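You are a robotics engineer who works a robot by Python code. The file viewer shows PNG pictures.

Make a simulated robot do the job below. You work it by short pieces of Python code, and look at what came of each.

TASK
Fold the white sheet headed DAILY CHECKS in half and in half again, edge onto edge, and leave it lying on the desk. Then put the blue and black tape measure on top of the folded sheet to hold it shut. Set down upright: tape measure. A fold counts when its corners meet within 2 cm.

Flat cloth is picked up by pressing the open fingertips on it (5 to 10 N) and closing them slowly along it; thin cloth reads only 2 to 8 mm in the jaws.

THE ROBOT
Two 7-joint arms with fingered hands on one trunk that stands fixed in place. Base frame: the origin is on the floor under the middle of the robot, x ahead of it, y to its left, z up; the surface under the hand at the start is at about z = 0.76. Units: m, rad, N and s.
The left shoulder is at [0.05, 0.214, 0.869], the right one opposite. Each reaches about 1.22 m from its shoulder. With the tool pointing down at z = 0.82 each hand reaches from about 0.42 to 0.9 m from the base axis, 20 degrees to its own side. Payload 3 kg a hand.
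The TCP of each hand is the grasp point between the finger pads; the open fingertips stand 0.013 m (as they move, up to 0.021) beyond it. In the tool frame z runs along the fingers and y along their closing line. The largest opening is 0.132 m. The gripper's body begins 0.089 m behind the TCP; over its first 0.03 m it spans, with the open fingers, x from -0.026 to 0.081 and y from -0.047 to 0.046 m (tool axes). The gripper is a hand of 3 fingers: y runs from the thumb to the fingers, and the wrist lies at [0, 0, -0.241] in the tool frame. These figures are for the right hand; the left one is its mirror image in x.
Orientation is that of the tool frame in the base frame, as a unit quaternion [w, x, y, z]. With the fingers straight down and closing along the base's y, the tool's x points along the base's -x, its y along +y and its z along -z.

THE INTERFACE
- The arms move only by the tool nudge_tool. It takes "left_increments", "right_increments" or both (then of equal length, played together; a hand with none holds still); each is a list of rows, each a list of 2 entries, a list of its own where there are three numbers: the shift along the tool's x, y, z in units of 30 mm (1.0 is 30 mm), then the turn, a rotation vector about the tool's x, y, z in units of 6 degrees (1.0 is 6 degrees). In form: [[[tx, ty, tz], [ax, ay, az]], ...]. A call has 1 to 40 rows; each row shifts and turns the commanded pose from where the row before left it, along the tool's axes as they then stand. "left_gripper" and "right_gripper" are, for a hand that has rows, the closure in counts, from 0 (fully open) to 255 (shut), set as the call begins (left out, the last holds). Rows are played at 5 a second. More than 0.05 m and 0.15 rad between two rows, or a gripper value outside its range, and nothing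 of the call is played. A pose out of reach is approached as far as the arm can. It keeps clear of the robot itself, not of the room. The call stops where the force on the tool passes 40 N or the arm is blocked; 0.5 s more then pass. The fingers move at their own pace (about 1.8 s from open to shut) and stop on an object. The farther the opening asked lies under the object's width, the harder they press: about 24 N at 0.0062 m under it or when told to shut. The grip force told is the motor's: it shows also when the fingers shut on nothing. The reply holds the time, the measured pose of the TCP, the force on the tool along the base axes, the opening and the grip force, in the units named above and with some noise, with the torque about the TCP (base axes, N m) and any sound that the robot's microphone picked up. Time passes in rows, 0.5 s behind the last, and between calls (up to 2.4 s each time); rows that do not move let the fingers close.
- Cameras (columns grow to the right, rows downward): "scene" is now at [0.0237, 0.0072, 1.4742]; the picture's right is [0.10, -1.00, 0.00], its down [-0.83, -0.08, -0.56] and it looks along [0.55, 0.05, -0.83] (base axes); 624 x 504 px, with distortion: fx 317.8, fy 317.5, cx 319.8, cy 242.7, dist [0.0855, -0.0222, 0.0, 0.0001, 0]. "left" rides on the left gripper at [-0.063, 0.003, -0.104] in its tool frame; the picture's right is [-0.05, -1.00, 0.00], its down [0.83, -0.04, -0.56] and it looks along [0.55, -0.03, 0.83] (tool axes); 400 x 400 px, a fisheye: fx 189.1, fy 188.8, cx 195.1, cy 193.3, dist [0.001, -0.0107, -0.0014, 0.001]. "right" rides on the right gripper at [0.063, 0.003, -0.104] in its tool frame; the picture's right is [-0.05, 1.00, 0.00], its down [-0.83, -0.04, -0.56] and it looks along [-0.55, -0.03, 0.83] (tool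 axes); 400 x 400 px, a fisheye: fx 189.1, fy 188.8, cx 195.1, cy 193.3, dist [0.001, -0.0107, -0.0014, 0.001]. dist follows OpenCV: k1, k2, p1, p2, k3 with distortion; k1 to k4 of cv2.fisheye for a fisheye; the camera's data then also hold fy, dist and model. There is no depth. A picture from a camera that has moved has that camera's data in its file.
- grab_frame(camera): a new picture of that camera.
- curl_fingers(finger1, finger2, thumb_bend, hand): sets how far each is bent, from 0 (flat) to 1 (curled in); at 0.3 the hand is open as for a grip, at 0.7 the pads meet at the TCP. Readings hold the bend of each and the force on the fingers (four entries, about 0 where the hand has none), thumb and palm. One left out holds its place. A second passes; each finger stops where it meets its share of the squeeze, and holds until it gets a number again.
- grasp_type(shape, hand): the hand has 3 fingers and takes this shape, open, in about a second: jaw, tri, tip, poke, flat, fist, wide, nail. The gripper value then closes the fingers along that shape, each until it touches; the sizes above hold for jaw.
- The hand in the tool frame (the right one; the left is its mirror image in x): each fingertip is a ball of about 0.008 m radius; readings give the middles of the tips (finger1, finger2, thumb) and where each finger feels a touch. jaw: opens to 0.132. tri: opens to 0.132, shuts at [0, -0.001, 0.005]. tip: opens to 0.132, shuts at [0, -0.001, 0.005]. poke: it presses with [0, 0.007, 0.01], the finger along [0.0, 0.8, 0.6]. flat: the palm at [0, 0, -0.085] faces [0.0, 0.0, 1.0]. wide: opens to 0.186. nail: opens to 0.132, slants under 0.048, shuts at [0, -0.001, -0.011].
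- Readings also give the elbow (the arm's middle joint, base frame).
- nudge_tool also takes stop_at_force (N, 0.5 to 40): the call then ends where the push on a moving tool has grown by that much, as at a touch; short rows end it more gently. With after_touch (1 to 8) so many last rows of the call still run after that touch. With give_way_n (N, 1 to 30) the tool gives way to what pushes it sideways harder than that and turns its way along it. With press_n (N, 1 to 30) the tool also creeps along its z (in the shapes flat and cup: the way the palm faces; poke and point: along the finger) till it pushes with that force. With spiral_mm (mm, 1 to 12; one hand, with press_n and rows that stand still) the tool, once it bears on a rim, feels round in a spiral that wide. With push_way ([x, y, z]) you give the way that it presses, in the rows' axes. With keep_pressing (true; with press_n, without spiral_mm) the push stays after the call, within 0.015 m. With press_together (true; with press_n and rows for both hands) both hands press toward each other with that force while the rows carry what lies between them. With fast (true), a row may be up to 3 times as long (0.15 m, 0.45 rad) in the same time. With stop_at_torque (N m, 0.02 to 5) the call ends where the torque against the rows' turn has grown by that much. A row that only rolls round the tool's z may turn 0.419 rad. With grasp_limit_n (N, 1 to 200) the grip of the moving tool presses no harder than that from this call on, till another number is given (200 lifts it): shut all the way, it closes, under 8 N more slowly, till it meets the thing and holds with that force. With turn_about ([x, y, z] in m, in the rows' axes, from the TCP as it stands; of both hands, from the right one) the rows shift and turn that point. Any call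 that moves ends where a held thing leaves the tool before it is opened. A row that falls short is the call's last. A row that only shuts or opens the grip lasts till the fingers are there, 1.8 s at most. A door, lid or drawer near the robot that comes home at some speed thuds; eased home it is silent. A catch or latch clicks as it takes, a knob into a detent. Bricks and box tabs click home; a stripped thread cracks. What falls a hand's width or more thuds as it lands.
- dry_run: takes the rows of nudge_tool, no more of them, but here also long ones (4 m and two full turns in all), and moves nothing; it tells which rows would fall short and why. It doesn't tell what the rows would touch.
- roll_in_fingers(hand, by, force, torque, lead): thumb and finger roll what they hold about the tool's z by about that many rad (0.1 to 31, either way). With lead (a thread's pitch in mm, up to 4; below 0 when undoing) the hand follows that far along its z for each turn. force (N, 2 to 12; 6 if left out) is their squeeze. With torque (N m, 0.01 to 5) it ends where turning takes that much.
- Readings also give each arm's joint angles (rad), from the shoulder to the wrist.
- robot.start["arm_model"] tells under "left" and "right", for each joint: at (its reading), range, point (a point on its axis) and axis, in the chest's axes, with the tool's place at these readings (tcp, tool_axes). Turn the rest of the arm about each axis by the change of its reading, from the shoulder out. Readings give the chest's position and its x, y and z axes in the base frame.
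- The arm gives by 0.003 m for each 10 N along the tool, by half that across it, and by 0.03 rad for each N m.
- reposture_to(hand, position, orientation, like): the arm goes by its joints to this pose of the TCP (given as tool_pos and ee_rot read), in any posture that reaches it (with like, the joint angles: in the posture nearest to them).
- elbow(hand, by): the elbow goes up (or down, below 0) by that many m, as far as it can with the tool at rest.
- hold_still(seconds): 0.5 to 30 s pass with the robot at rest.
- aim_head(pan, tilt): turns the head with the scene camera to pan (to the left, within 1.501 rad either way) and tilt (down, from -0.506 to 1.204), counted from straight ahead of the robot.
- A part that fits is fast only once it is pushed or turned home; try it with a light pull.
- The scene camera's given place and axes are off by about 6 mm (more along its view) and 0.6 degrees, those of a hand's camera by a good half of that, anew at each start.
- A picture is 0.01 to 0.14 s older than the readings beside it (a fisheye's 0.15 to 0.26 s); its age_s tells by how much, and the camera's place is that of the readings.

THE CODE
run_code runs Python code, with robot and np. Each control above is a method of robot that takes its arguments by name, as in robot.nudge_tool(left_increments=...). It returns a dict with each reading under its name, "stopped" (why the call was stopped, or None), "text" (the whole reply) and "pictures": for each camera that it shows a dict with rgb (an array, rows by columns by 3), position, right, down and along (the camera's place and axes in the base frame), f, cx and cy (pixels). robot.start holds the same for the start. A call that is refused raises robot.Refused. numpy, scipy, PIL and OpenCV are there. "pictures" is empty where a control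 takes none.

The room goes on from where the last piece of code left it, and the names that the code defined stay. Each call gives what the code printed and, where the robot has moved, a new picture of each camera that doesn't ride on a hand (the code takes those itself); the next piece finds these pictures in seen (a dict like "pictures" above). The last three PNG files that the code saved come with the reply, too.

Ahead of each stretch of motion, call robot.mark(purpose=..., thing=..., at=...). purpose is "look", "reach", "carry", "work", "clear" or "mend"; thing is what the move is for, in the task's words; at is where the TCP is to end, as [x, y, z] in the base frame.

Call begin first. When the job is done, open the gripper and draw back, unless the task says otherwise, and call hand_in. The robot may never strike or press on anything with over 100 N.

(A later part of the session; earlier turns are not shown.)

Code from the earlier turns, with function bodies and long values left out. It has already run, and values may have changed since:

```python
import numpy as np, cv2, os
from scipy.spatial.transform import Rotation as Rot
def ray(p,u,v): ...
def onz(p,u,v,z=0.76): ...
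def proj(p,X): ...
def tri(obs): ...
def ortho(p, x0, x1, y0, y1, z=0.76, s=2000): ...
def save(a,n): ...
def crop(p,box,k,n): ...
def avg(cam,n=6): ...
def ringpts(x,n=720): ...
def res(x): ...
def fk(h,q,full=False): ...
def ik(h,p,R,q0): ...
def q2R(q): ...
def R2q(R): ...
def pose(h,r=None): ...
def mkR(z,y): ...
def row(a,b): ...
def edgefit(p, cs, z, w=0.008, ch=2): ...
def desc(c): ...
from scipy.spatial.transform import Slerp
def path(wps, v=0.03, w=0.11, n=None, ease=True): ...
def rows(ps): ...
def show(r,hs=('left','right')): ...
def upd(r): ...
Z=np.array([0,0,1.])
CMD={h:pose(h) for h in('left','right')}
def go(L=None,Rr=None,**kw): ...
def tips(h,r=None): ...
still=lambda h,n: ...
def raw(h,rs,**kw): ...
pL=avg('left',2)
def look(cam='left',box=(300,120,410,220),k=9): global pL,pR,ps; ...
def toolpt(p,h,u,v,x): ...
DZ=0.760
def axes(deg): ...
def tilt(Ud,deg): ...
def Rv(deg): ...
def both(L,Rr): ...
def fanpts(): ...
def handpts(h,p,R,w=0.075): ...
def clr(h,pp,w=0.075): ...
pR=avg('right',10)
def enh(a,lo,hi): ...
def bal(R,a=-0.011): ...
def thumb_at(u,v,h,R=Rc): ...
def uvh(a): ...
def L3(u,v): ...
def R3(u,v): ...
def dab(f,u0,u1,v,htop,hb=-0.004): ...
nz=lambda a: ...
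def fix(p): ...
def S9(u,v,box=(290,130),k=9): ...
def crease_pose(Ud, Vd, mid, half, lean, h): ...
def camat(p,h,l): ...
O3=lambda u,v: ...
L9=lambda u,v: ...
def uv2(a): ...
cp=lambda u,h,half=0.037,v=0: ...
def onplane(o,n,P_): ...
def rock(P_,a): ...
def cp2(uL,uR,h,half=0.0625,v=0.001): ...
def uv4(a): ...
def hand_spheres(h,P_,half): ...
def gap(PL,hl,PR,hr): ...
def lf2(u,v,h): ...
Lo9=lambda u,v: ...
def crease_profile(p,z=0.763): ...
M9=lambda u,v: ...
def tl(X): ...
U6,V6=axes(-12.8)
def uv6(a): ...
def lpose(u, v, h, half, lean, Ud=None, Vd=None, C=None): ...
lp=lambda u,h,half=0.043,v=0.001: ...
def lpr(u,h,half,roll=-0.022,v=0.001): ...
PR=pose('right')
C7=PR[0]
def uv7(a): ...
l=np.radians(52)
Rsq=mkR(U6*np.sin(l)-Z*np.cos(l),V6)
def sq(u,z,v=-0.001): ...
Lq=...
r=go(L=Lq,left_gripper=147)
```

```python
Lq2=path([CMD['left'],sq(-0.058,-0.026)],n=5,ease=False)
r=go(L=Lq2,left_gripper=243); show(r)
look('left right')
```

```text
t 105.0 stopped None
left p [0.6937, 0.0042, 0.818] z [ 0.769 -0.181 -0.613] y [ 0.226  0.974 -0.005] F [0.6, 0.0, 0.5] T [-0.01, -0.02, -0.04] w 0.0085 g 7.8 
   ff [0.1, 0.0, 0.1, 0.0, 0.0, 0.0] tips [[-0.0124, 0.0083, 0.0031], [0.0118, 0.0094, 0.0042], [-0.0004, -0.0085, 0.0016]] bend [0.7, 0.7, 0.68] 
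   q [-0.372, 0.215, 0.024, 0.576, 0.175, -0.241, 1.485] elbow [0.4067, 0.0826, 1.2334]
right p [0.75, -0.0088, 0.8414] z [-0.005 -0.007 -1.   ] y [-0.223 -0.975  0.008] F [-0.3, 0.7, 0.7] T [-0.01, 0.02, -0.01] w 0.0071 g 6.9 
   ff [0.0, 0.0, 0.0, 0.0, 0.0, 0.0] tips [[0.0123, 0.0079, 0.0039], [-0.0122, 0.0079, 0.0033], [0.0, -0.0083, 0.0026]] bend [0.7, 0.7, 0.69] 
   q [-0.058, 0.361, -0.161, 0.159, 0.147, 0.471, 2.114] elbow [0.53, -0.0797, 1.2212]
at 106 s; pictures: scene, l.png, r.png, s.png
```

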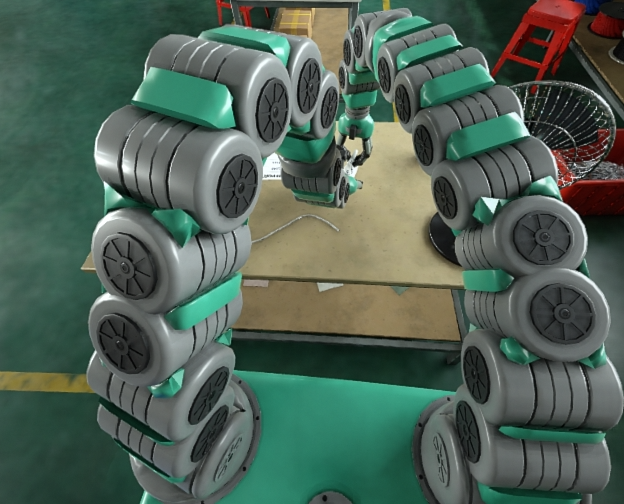

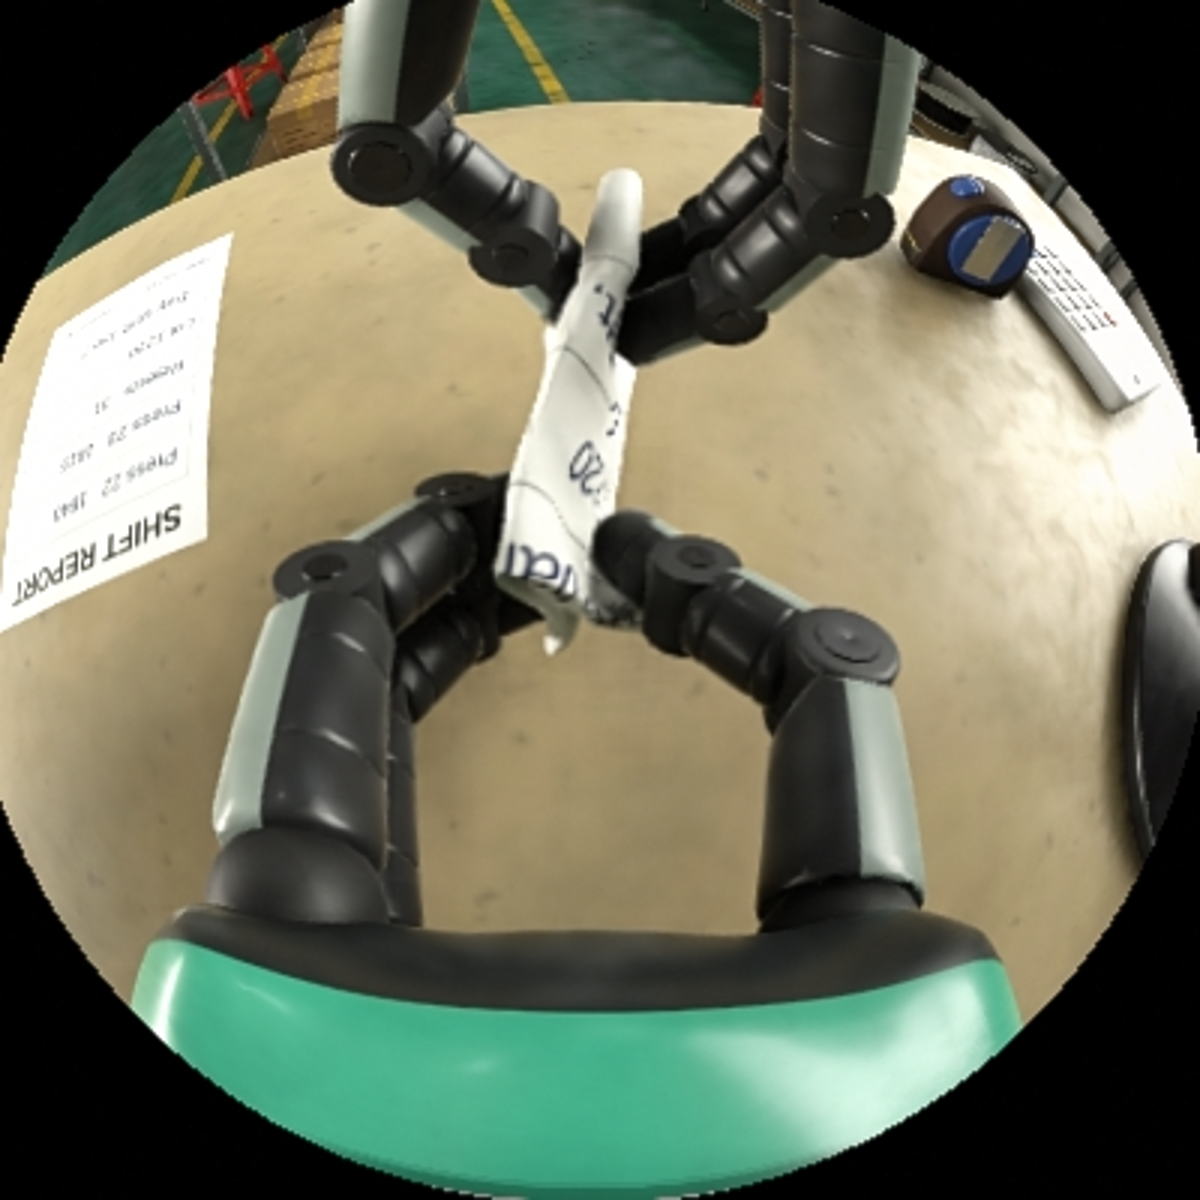

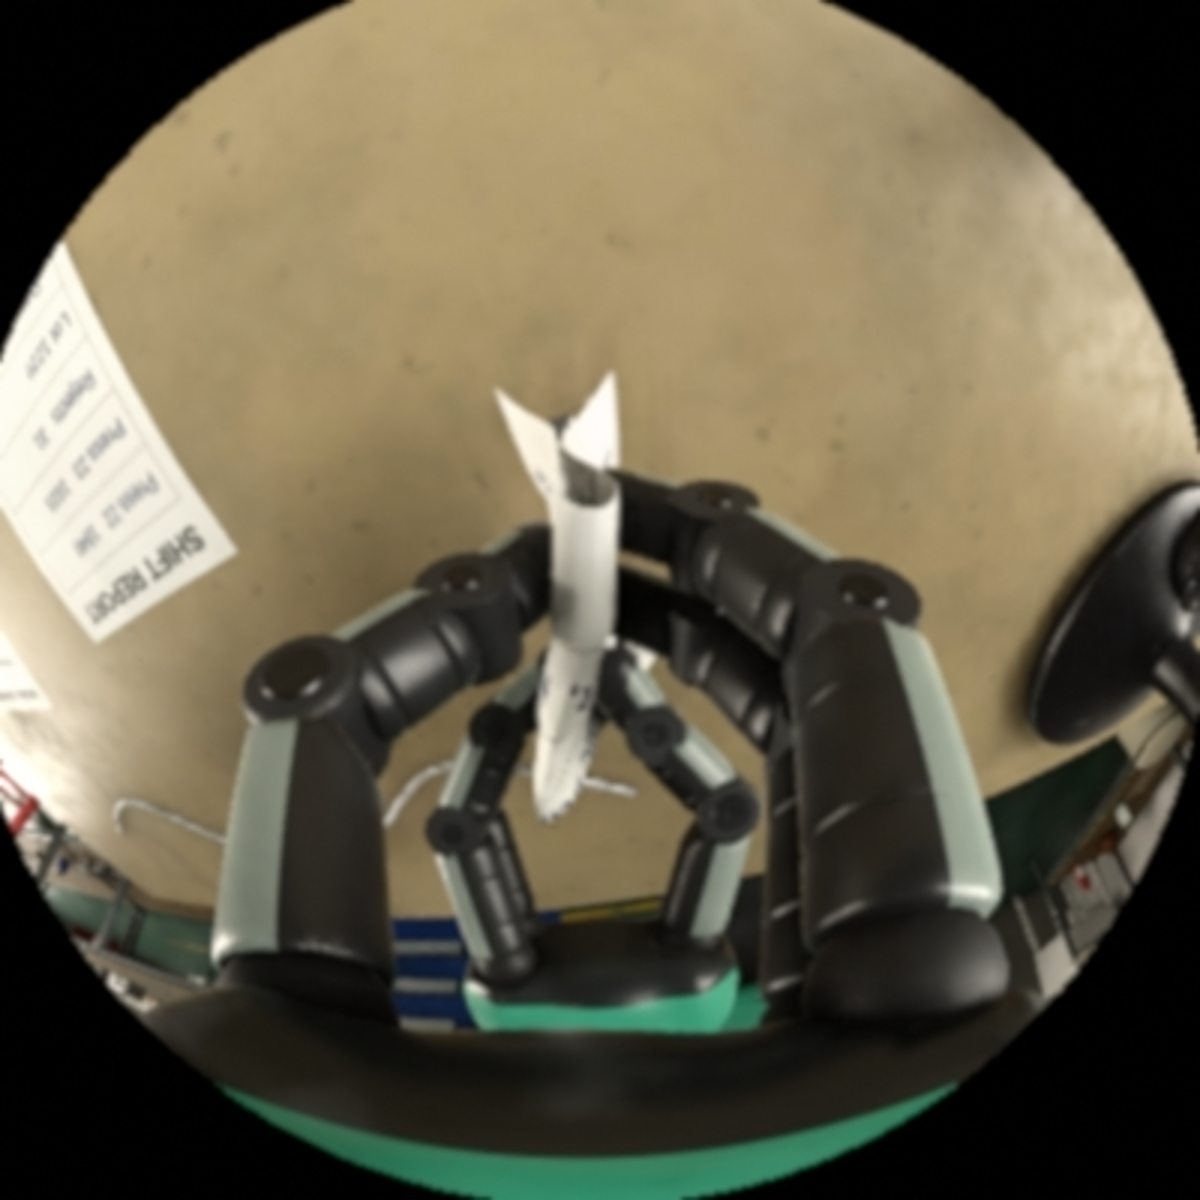

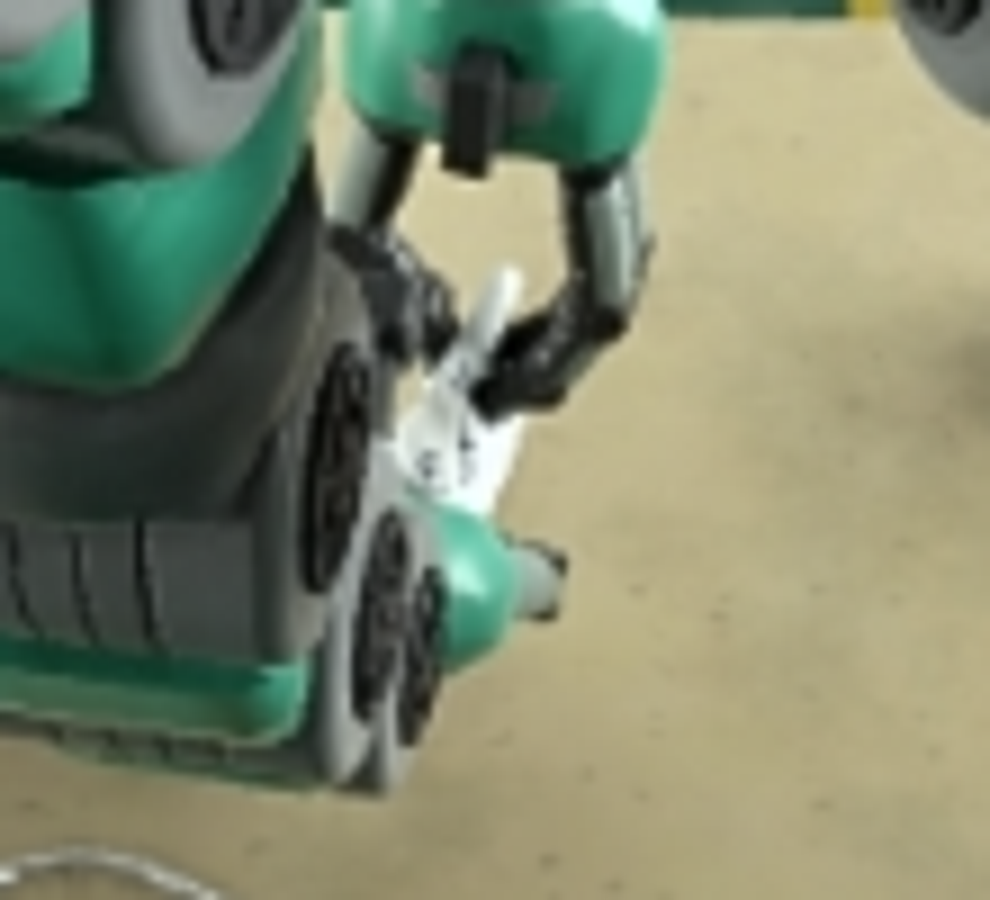

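```python
crop(pL,(140,90,250,240),8,'l.png'); crop(pR,(140,110,250,290),7,'r.png')
```

```text
at 106 s; pictures: l.png, r.png
```

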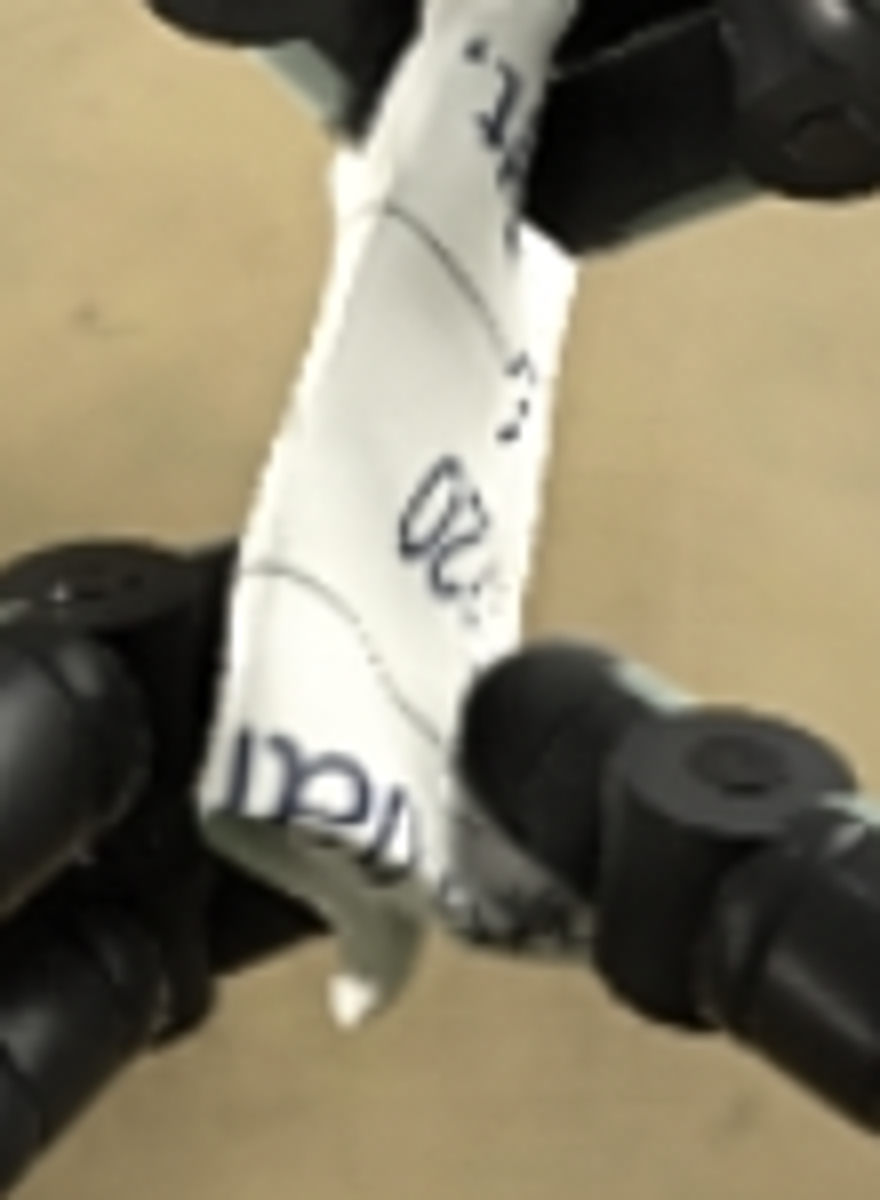

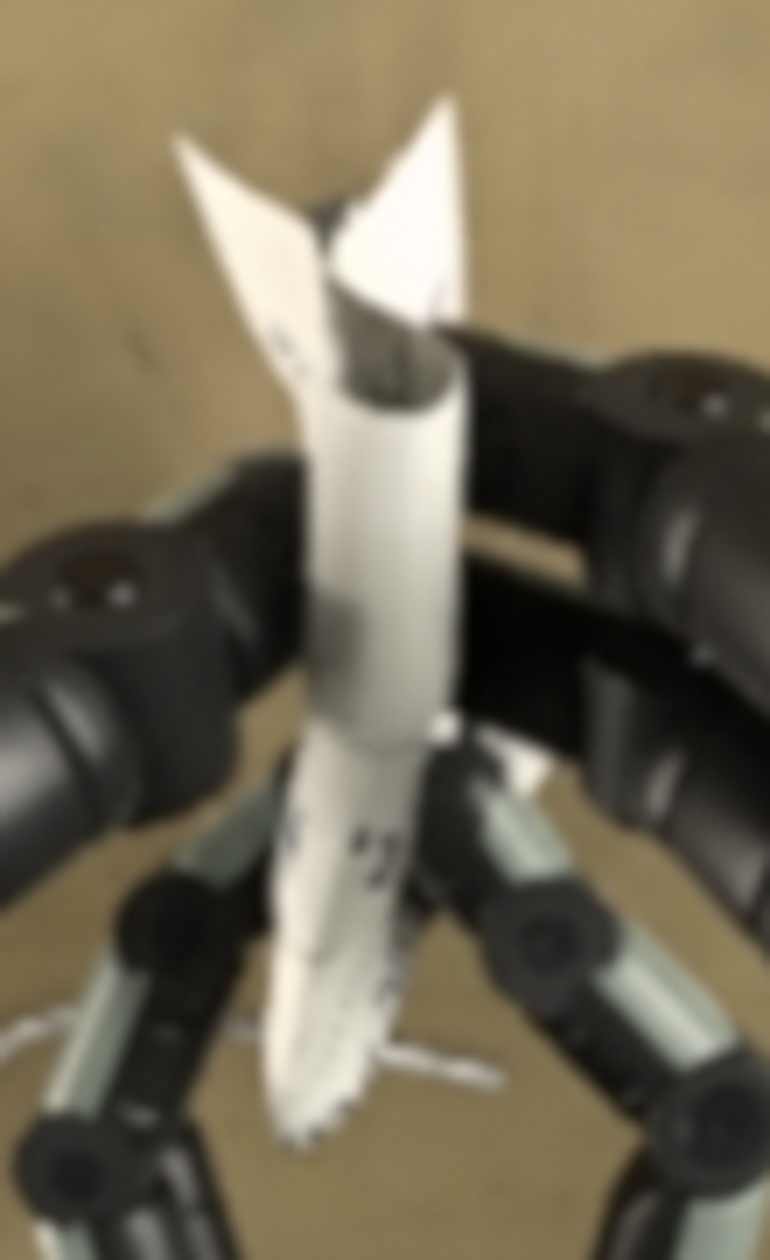

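```python
p0,R0=CMD['left']
p1=p0-U6*0.04+Z*0.012
robot.mark(purpose='clear',thing='white sheet DAILY CHECKS',at=[float(x) for x in p1])
Lb=[CMD['left']]*2+path([CMD['left'],(p1,R0)],n=4)
r=go(L=Lb,left_gripper=160); show(r)
look('left right')
```

```text
t 108.3 stopped None
left p [0.653, 0.0147, 0.8294] z [ 0.767 -0.181 -0.616] y [ 0.226  0.974 -0.005] F [0.6, 0.3, 0.3] T [0.01, 0.01, 0.03] w 0.0483 g 0.0 
   ff [0.0, 0.0, 0.0, 0.0, 0.1, 0.0] tips [[-0.0125, 0.0327, 0.0061], [0.0123, 0.0315, 0.0062], [0.0003, -0.0332, 0.0042]] bend [0.55, 0.55, 0.55] 
   q [-0.382, 0.185, 0.035, 0.616, 0.18, -0.267, 1.477] elbow [0.3862, 0.0932, 1.2528]
right p [0.7503, -0.0089, 0.8416] z [-0.003 -0.008 -1.   ] y [-0.223 -0.975  0.008] F [0.3, -0.2, 0.1] T [0.01, 0.01, -0.02] w 0.0018 g 7.8 
   ff [0.0, 0.0, 0.0, 0.0, 0.0, 0.1] tips [[0.0117, 0.0071, 0.0055], [-0.0121, 0.0078, 0.005], [0.0003, -0.0059, 0.0028]] bend [0.7, 0.7, 0.7] 
   q [-0.058, 0.361, -0.161, 0.157, 0.147, 0.471, 2.114] elbow [0.5285, -0.0803, 1.22]
at 108 s; pictures: scene, l.png, r.png, s.png
```

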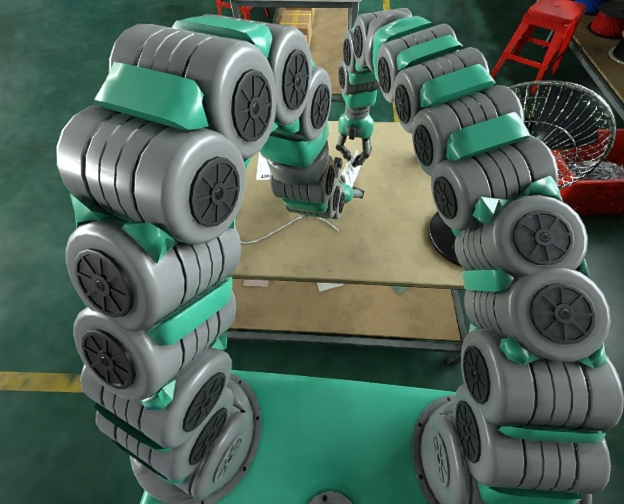

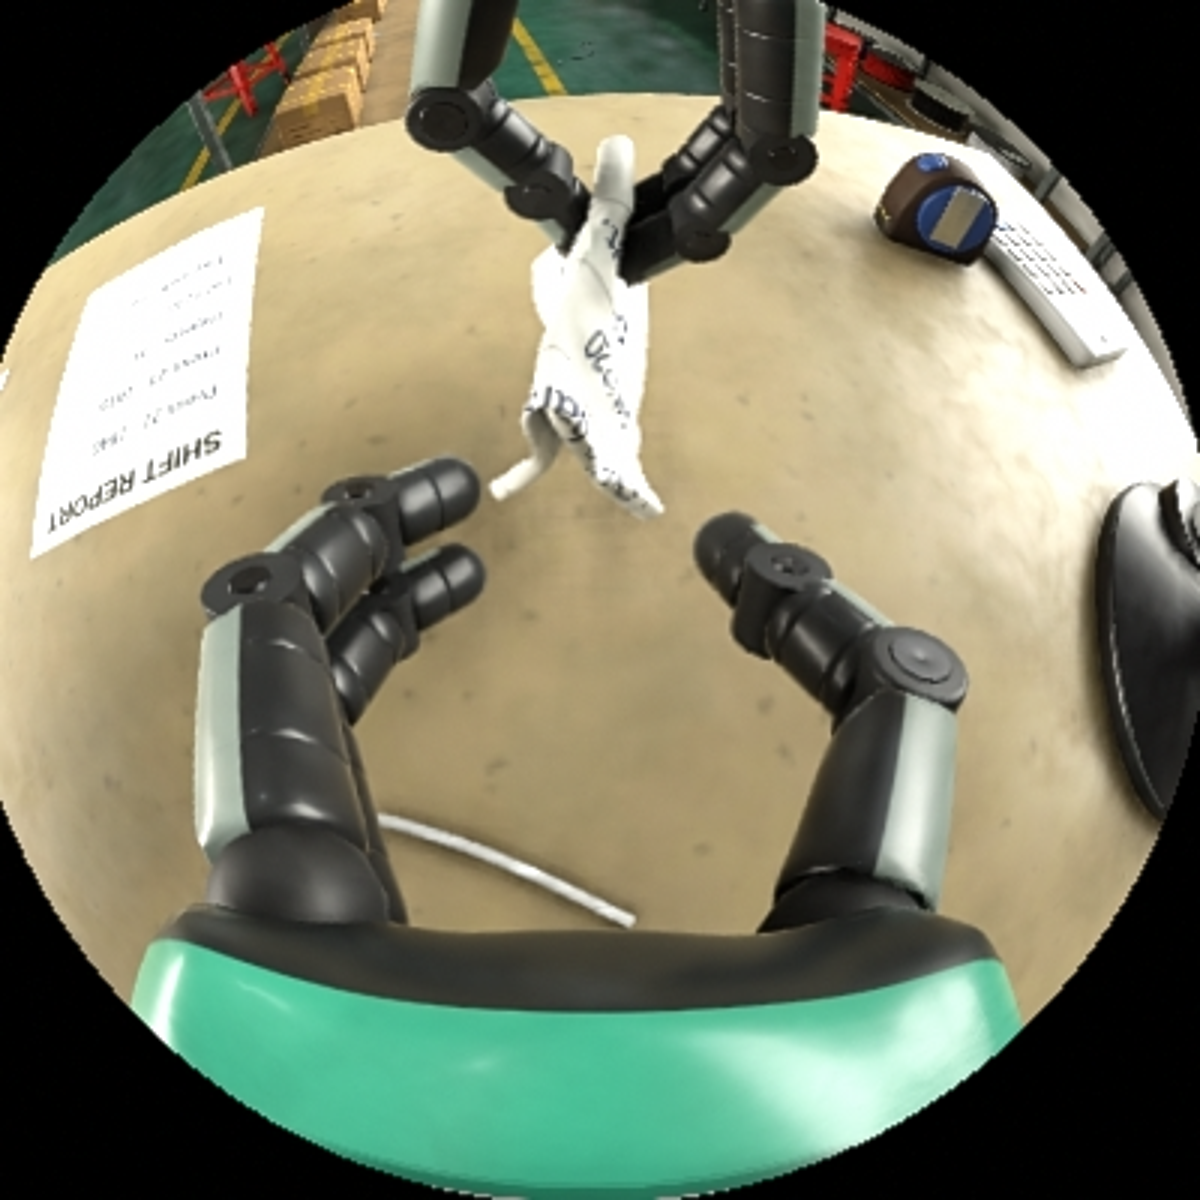

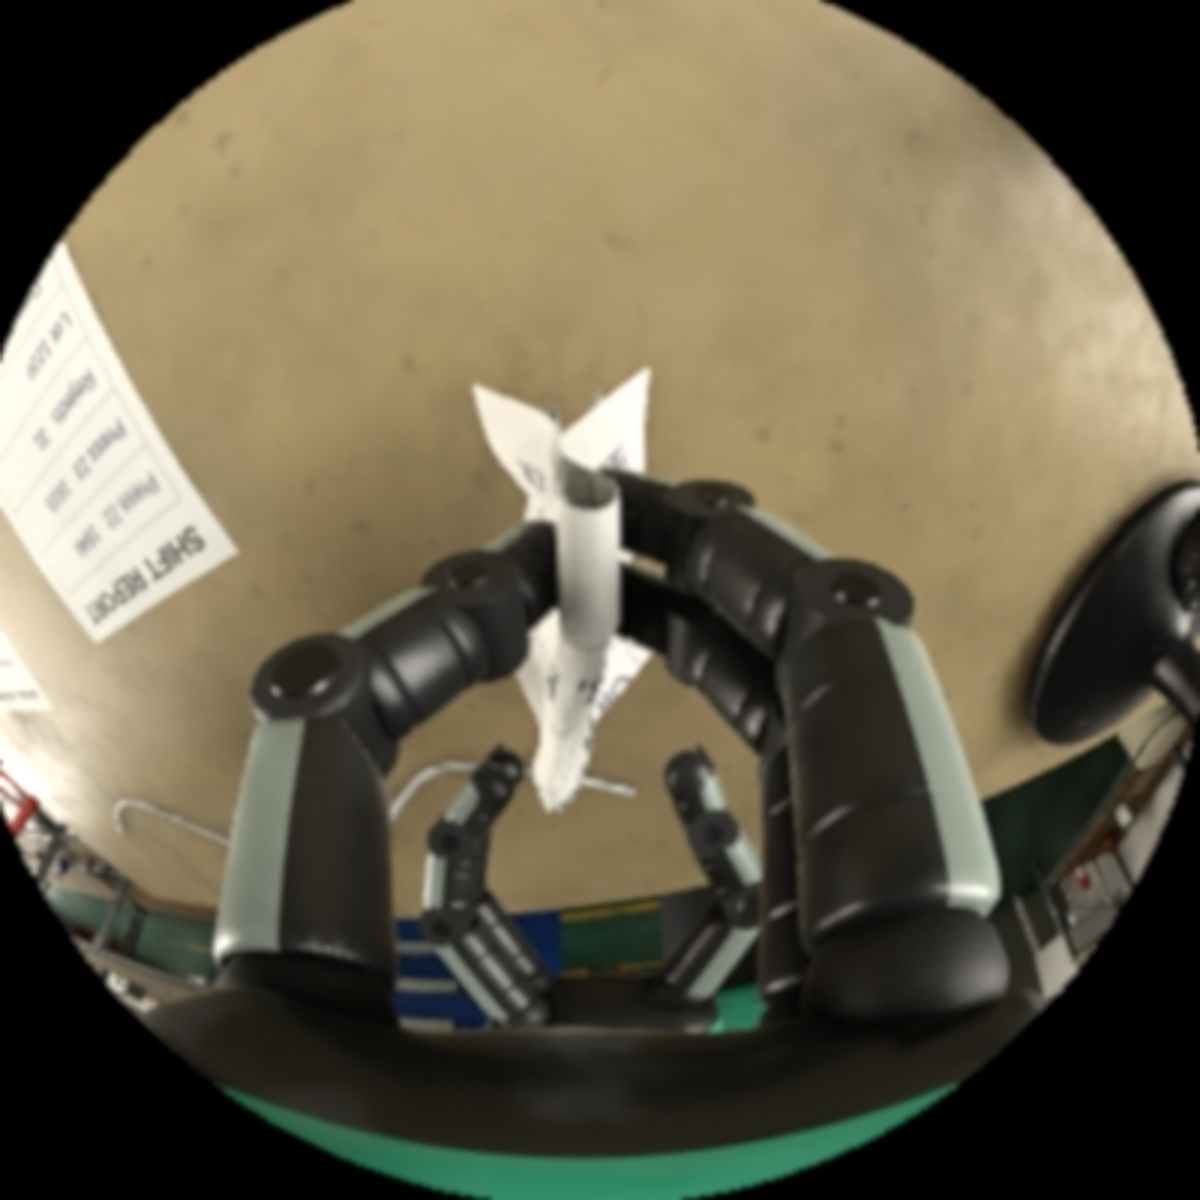

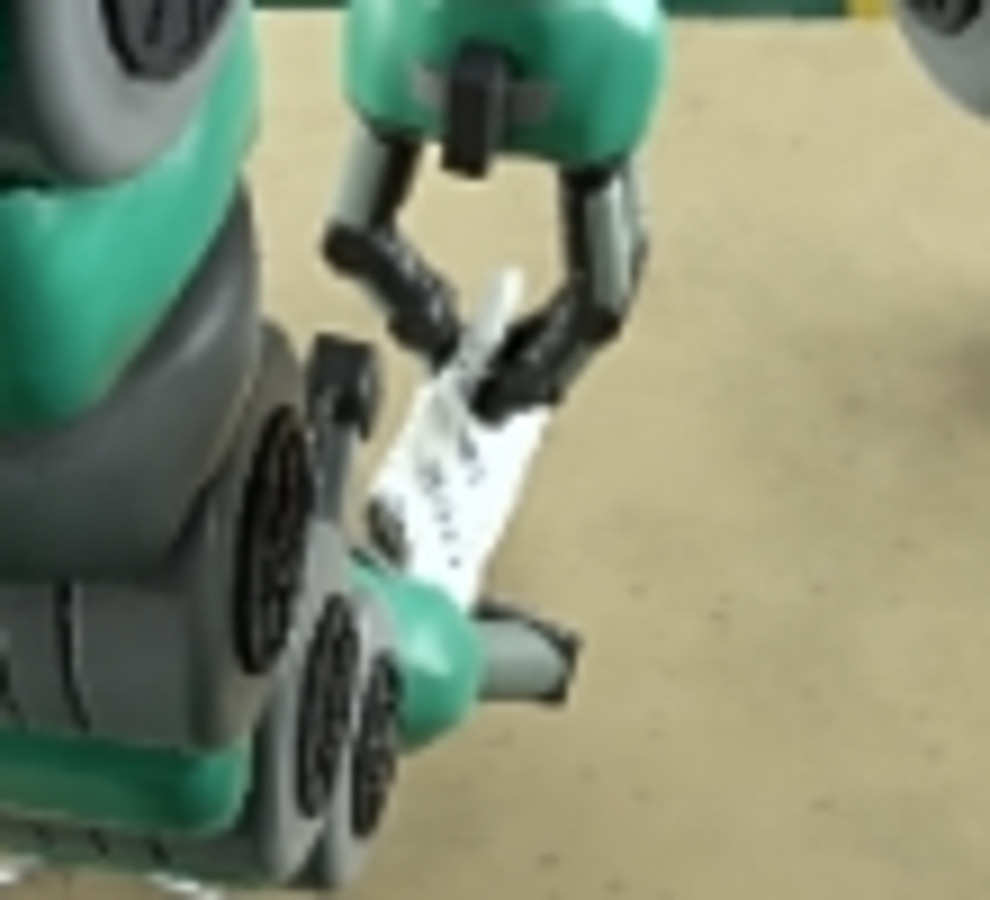

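```python
U8,V8=axes(15); C8=np.array([0.735,-0.02,DZ])
Rl=tilt(U8,57)
Rw=[CMD['right'],(np.array([0.757,-0.012,0.846]),Rv(-50)),(np.array([0.768,-0.012,0.842]),mkR(U8*np.sin(np.radians(18))-Z*np.cos(np.radians(18)),axes(-8)[0])),(C8+U8*0.042+Z*0.058,Rl)]
Rp=path(Rw,v=0.03,w=0.135)
Lsb=lpose(0.045,0.15,0.10,0.033,0,U8,V8,C8)
Lw=[CMD['left'],(np.array([0.665,0.085,0.865]),Slerp([0,1],Rot.from_matrix([CMD['left'][1],Lsb[1]]))(0.4).as_matrix()),Lsb]
Lp=path(Lw,v=0.028,w=0.10)
Rp=[Rp[0]]*2+Rp
print(len(Lp),len(Rp))
Lp=Lp+[Lp[-1]]*(len(Rp)-len(Lp))
print([gap(a,0.032,b,0.008) for a,b in zip(Lp,Rp)])
print(clr('right',Rp))
print(robot.dry_run(**both(Lp,Rp))['text'])
```

```text
13 24
[0.069, 0.07, 0.069, 0.069, 0.072, 0.07, 0.064, 0.057, 0.05, 0.044, 0.032, 0.026, 0.028, 0.032, 0.027, 0.024, 0.024, 0.026, 0.031, 0.038, 0.048, 0.06, 0.068, 0.071]
[0.181, 0.181, 0.181, 0.182, 0.184, 0.184, 0.184, 0.183, 0.183, 0.183, 0.184, 0.179, 0.174, 0.168, 0.161, 0.152, 0.142, 0.132, 0.124, 0.119, 0.117, 0.114, 0.113, 0.113]
every row is in reach
left fingertips at the last pose, as now bent (base frame): [[0.757, 0.172, 0.866], [0.733, 0.17, 0.866], [0.75, 0.106, 0.866]]
right fingertips at the last pose, as now bent (base frame): [[0.781, 0.004, 0.821], [0.788, -0.02, 0.822], [0.775, -0.011, 0.81]]
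at 108 s; pictures: scene
```

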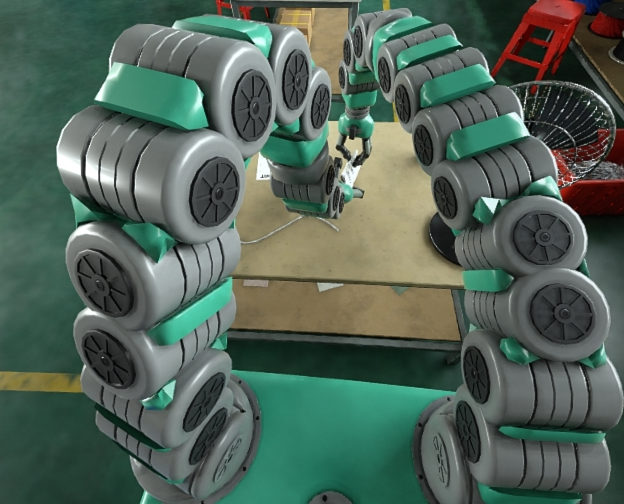

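```python
Lsb=lpose(0.045,0.16,0.095,0.033,0,U8,V8,C8)
Lw=[CMD['left'],(np.array([0.665,0.09,0.865]),Slerp([0,1],Rot.from_matrix([CMD['left'][1],Lsb[1]]))(0.4).as_matrix()),Lsb]
Lp=path(Lw,v=0.028,w=0.10); Lp=Lp+[Lp[-1]]*(len(Rp)-len(Lp))
robot.mark(purpose='carry',thing='white sheet DAILY CHECKS',at=[float(x) for x in Rp[-1][0]])
r=go(L=Lp,Rr=Rp); show(r)
look('left right')
```

```text
t 113.5 stopped None
left p [0.7458, 0.1489, 0.8658] z [-0.001  0.016 -1.   ] y [-0.08   0.997  0.016] F [-0.5, 0.5, 0.1] T [-0.03, 0.03, 0.0] w 0.0483 g 0.1 
   ff [0.0, 0.0, 0.0, 0.0, 0.0, 0.0] tips [[-0.0125, 0.0327, 0.0061], [0.0123, 0.0315, 0.0062], [0.0003, -0.0332, 0.0042]] bend [0.55, 0.55, 0.55] 
   q [0.14, 0.316, -0.178, 0.206, 0.194, 0.449, 1.758] elbow [0.5168, 0.168, 1.2553]
right p [0.7753, -0.0098, 0.818] z [ 0.81   0.221 -0.543] y [0.525 0.142 0.839] F [0.4, 0.4, -0.4] T [0.02, 0.0, 0.0] w 0.0018 g 7.1 
   ff [0.0, 0.0, 0.0, 0.1, 0.0, 0.0] tips [[0.0122, 0.0067, 0.0036], [-0.0121, 0.0078, 0.005], [0.0003, -0.0059, 0.0028]] bend [0.7, 0.7, 0.7] 
   q [-0.363, 0.258, 0.173, 0.513, 0.017, -0.23, -0.298] elbow [0.4591, -0.1389, 1.2008]
at 114 s; pictures: scene, l.png, r.png, s.png
```

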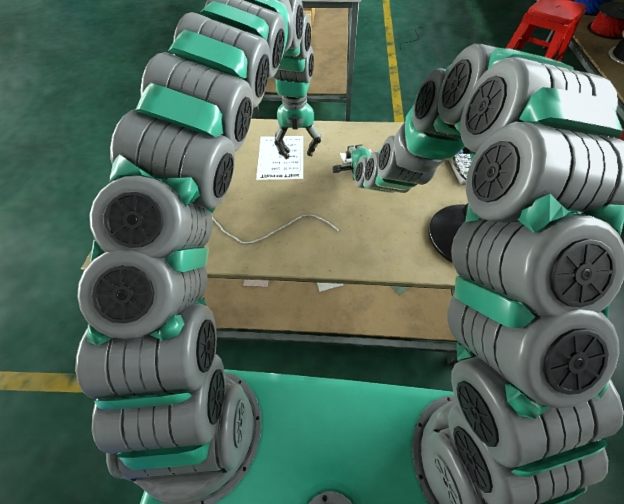

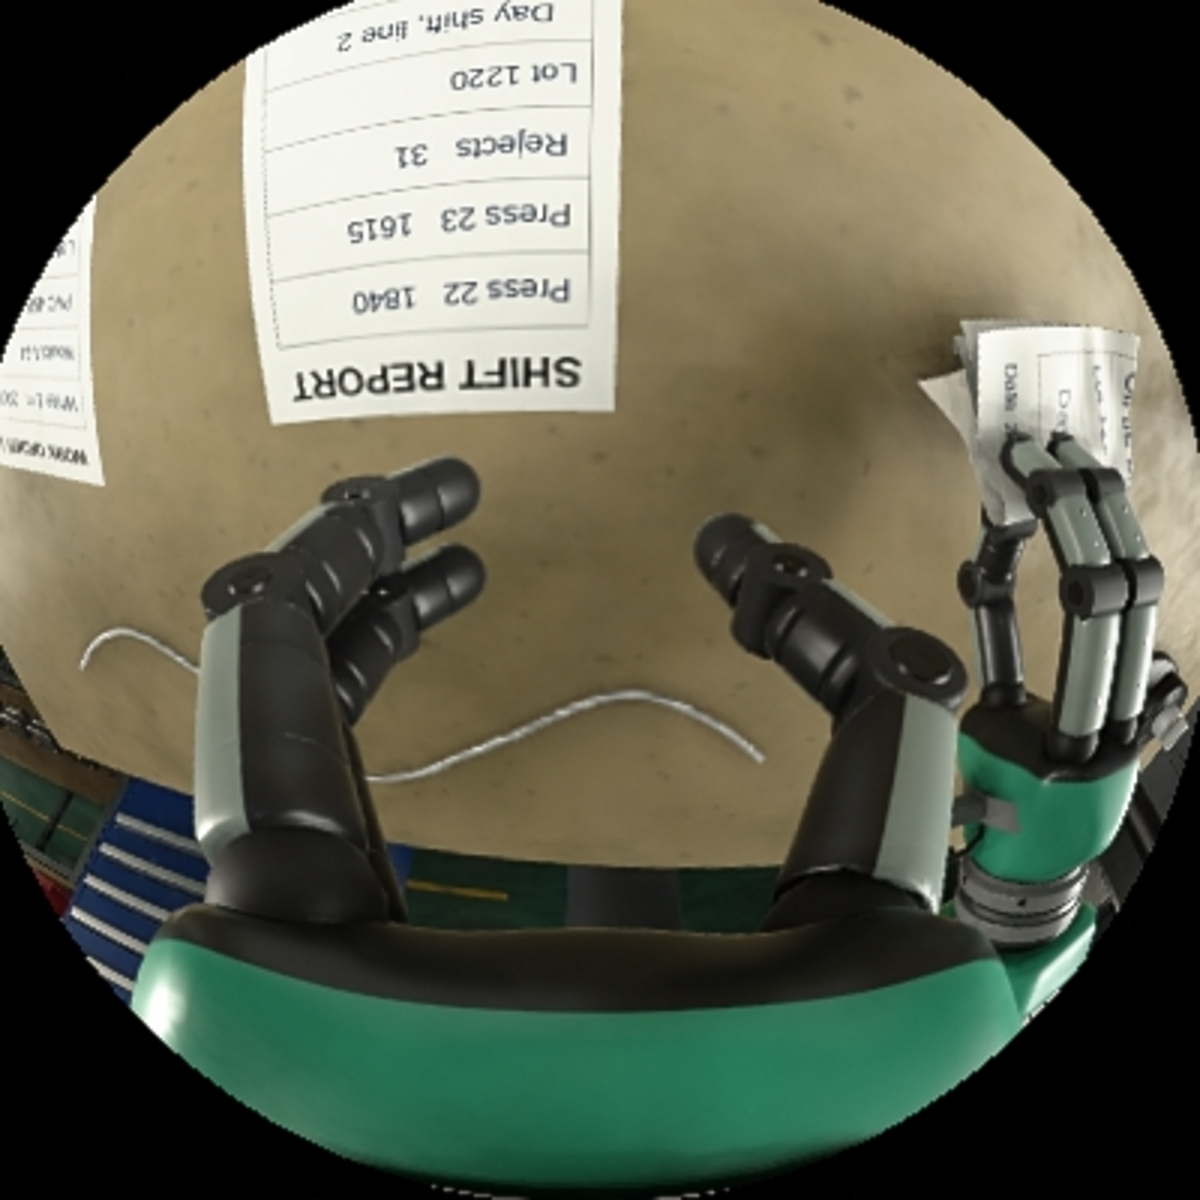

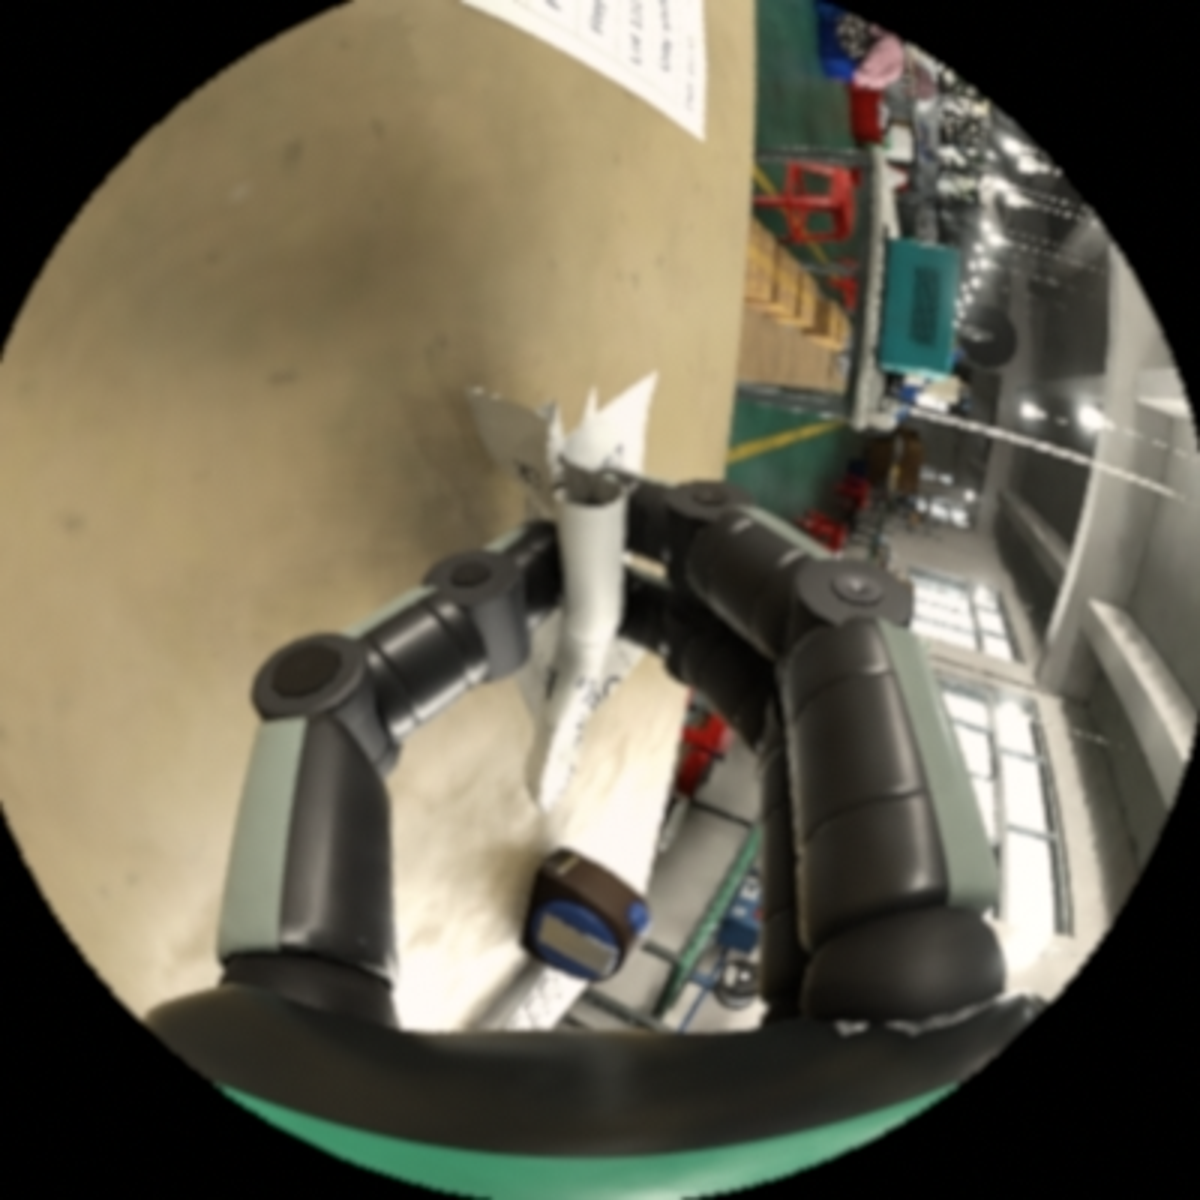

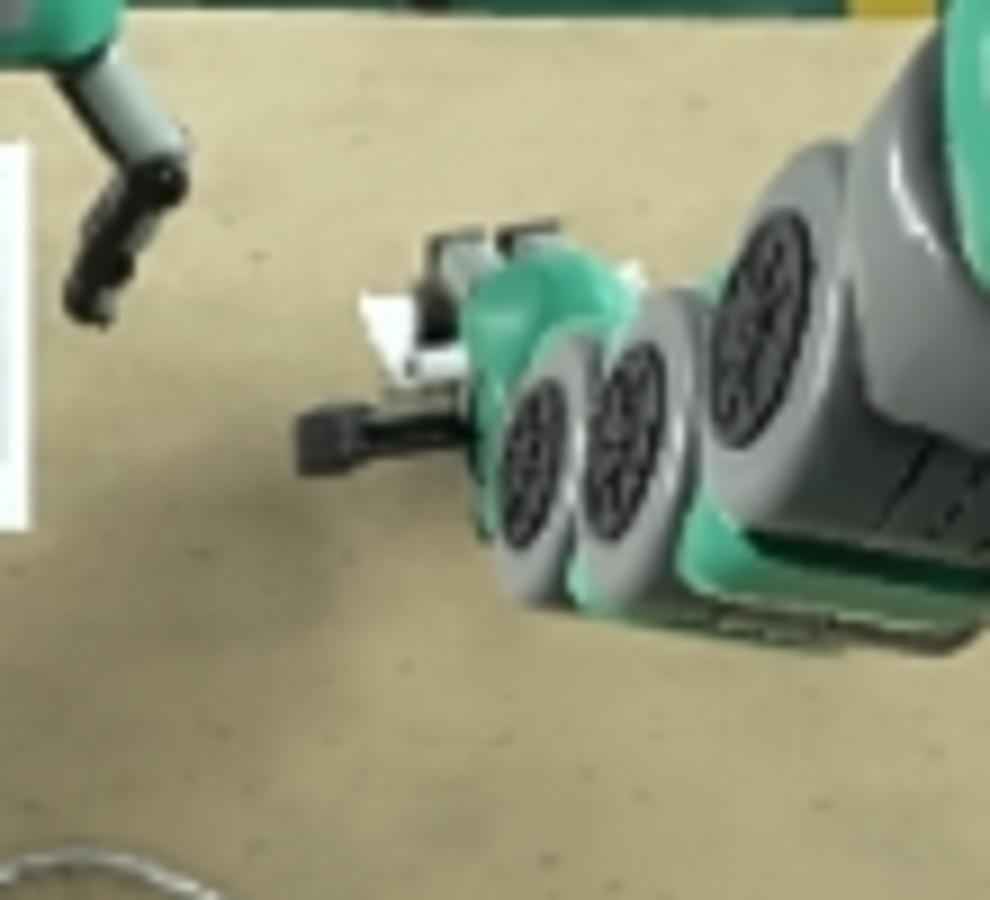

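```python
pL=avg('left',4); pR=avg('right',4)
pTape2=pR
crop(pL,(295,95,395,195),10,'l.png'); crop(pR,(145,110,245,210),10,'r.png')
def uv8(a): return np.round([(a-C8)@U8,(a-C8)@V8,a[2]-DZ],4)
for nm,a,b in (('top outer',(978,331),(657,372)),('top inner',(961,321),(595,387)),('bot inner',(953,340),(555,402)),('bot outer',(919,382),(470,390))):
    X,res=tri([L3(*a),R3(*b)]); print(nm,uv8(X),tl(X),res)
print(uv8(pose('right')[0]))
```

```text
top outer [0.0914 0.0295 0.0485] [0.0299 0.0191 0.0471] [0.001 0.001]
top inner [0.0916 0.0231 0.0286] [0.0235 0.0025 0.058 ] [0.001 0.001]
bot inner [0.0828 0.0203 0.0203] [ 0.0207 -0.0092  0.0551] [0.0013 0.0013]
bot outer [0.0624 0.028  0.0078] [ 0.0284 -0.0307  0.0449] [0.001 0.001]
[ 0.0416 -0.0006  0.058 ]
at 114 s; pictures: l.png, r.png
```

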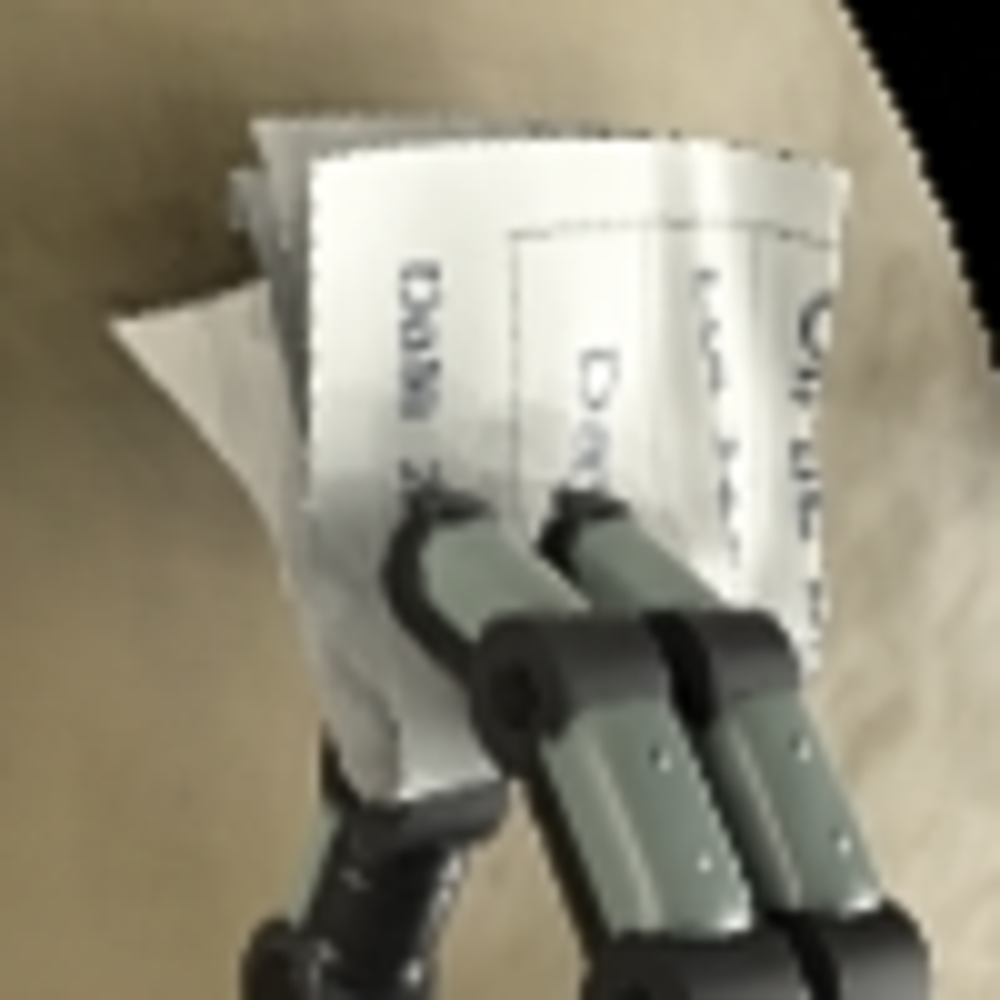

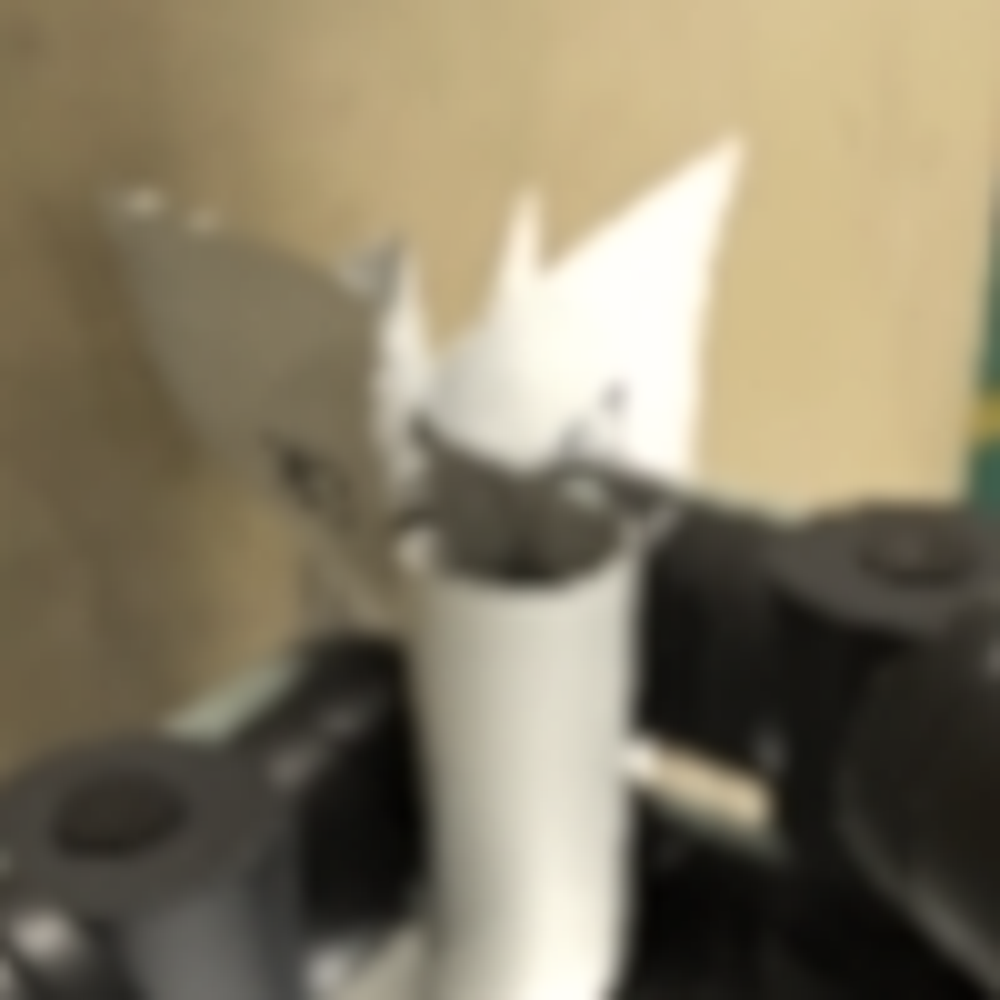

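```python
Rp=path([CMD['right'],(C8+U8*0.034+Z*0.049,Rl),(C8+U8*0.014+Z*0.035,Rl),(C8+Z*0.027,Rl)],n=9)
Lh=lpose(0.041,-0.024,0.042,0.033,3,U8,V8,C8)
Lp=path([CMD['left'],lpose(0.05,0.04,0.075,0.033,2,U8,V8,C8),Lh],n=10)
Lp=[Lp[0]]*3+Lp; Rp2=Rp+[Rp[-1]]*(len(Lp)-len(Rp))
print([gap(a,0.033,b,0.008) for a,b in zip(Lp,Rp2)], gap(lpose(0.038,-0.024,0.0,0.033,3,U8,V8,C8),0.033,Rp[-1],0.008))
print(robot.dry_run(**both(Lp,Rp2))['text'])
```

```text
[0.074, 0.075, 0.079, 0.085, 0.087, 0.077, 0.061, 0.049, 0.042, 0.039, 0.035, 0.031, 0.022, 0.02] 0.012
every row is in reach
left fingertips at the last pose, as now bent (base frame): [[0.798, 0.003, 0.81], [0.774, 0.001, 0.809], [0.791, -0.063, 0.81]]
right fingertips at the last pose, as now bent (base frame): [[0.739, -0.008, 0.79], [0.747, -0.031, 0.791], [0.734, -0.022, 0.779]]
at 114 s; pictures: scene
```

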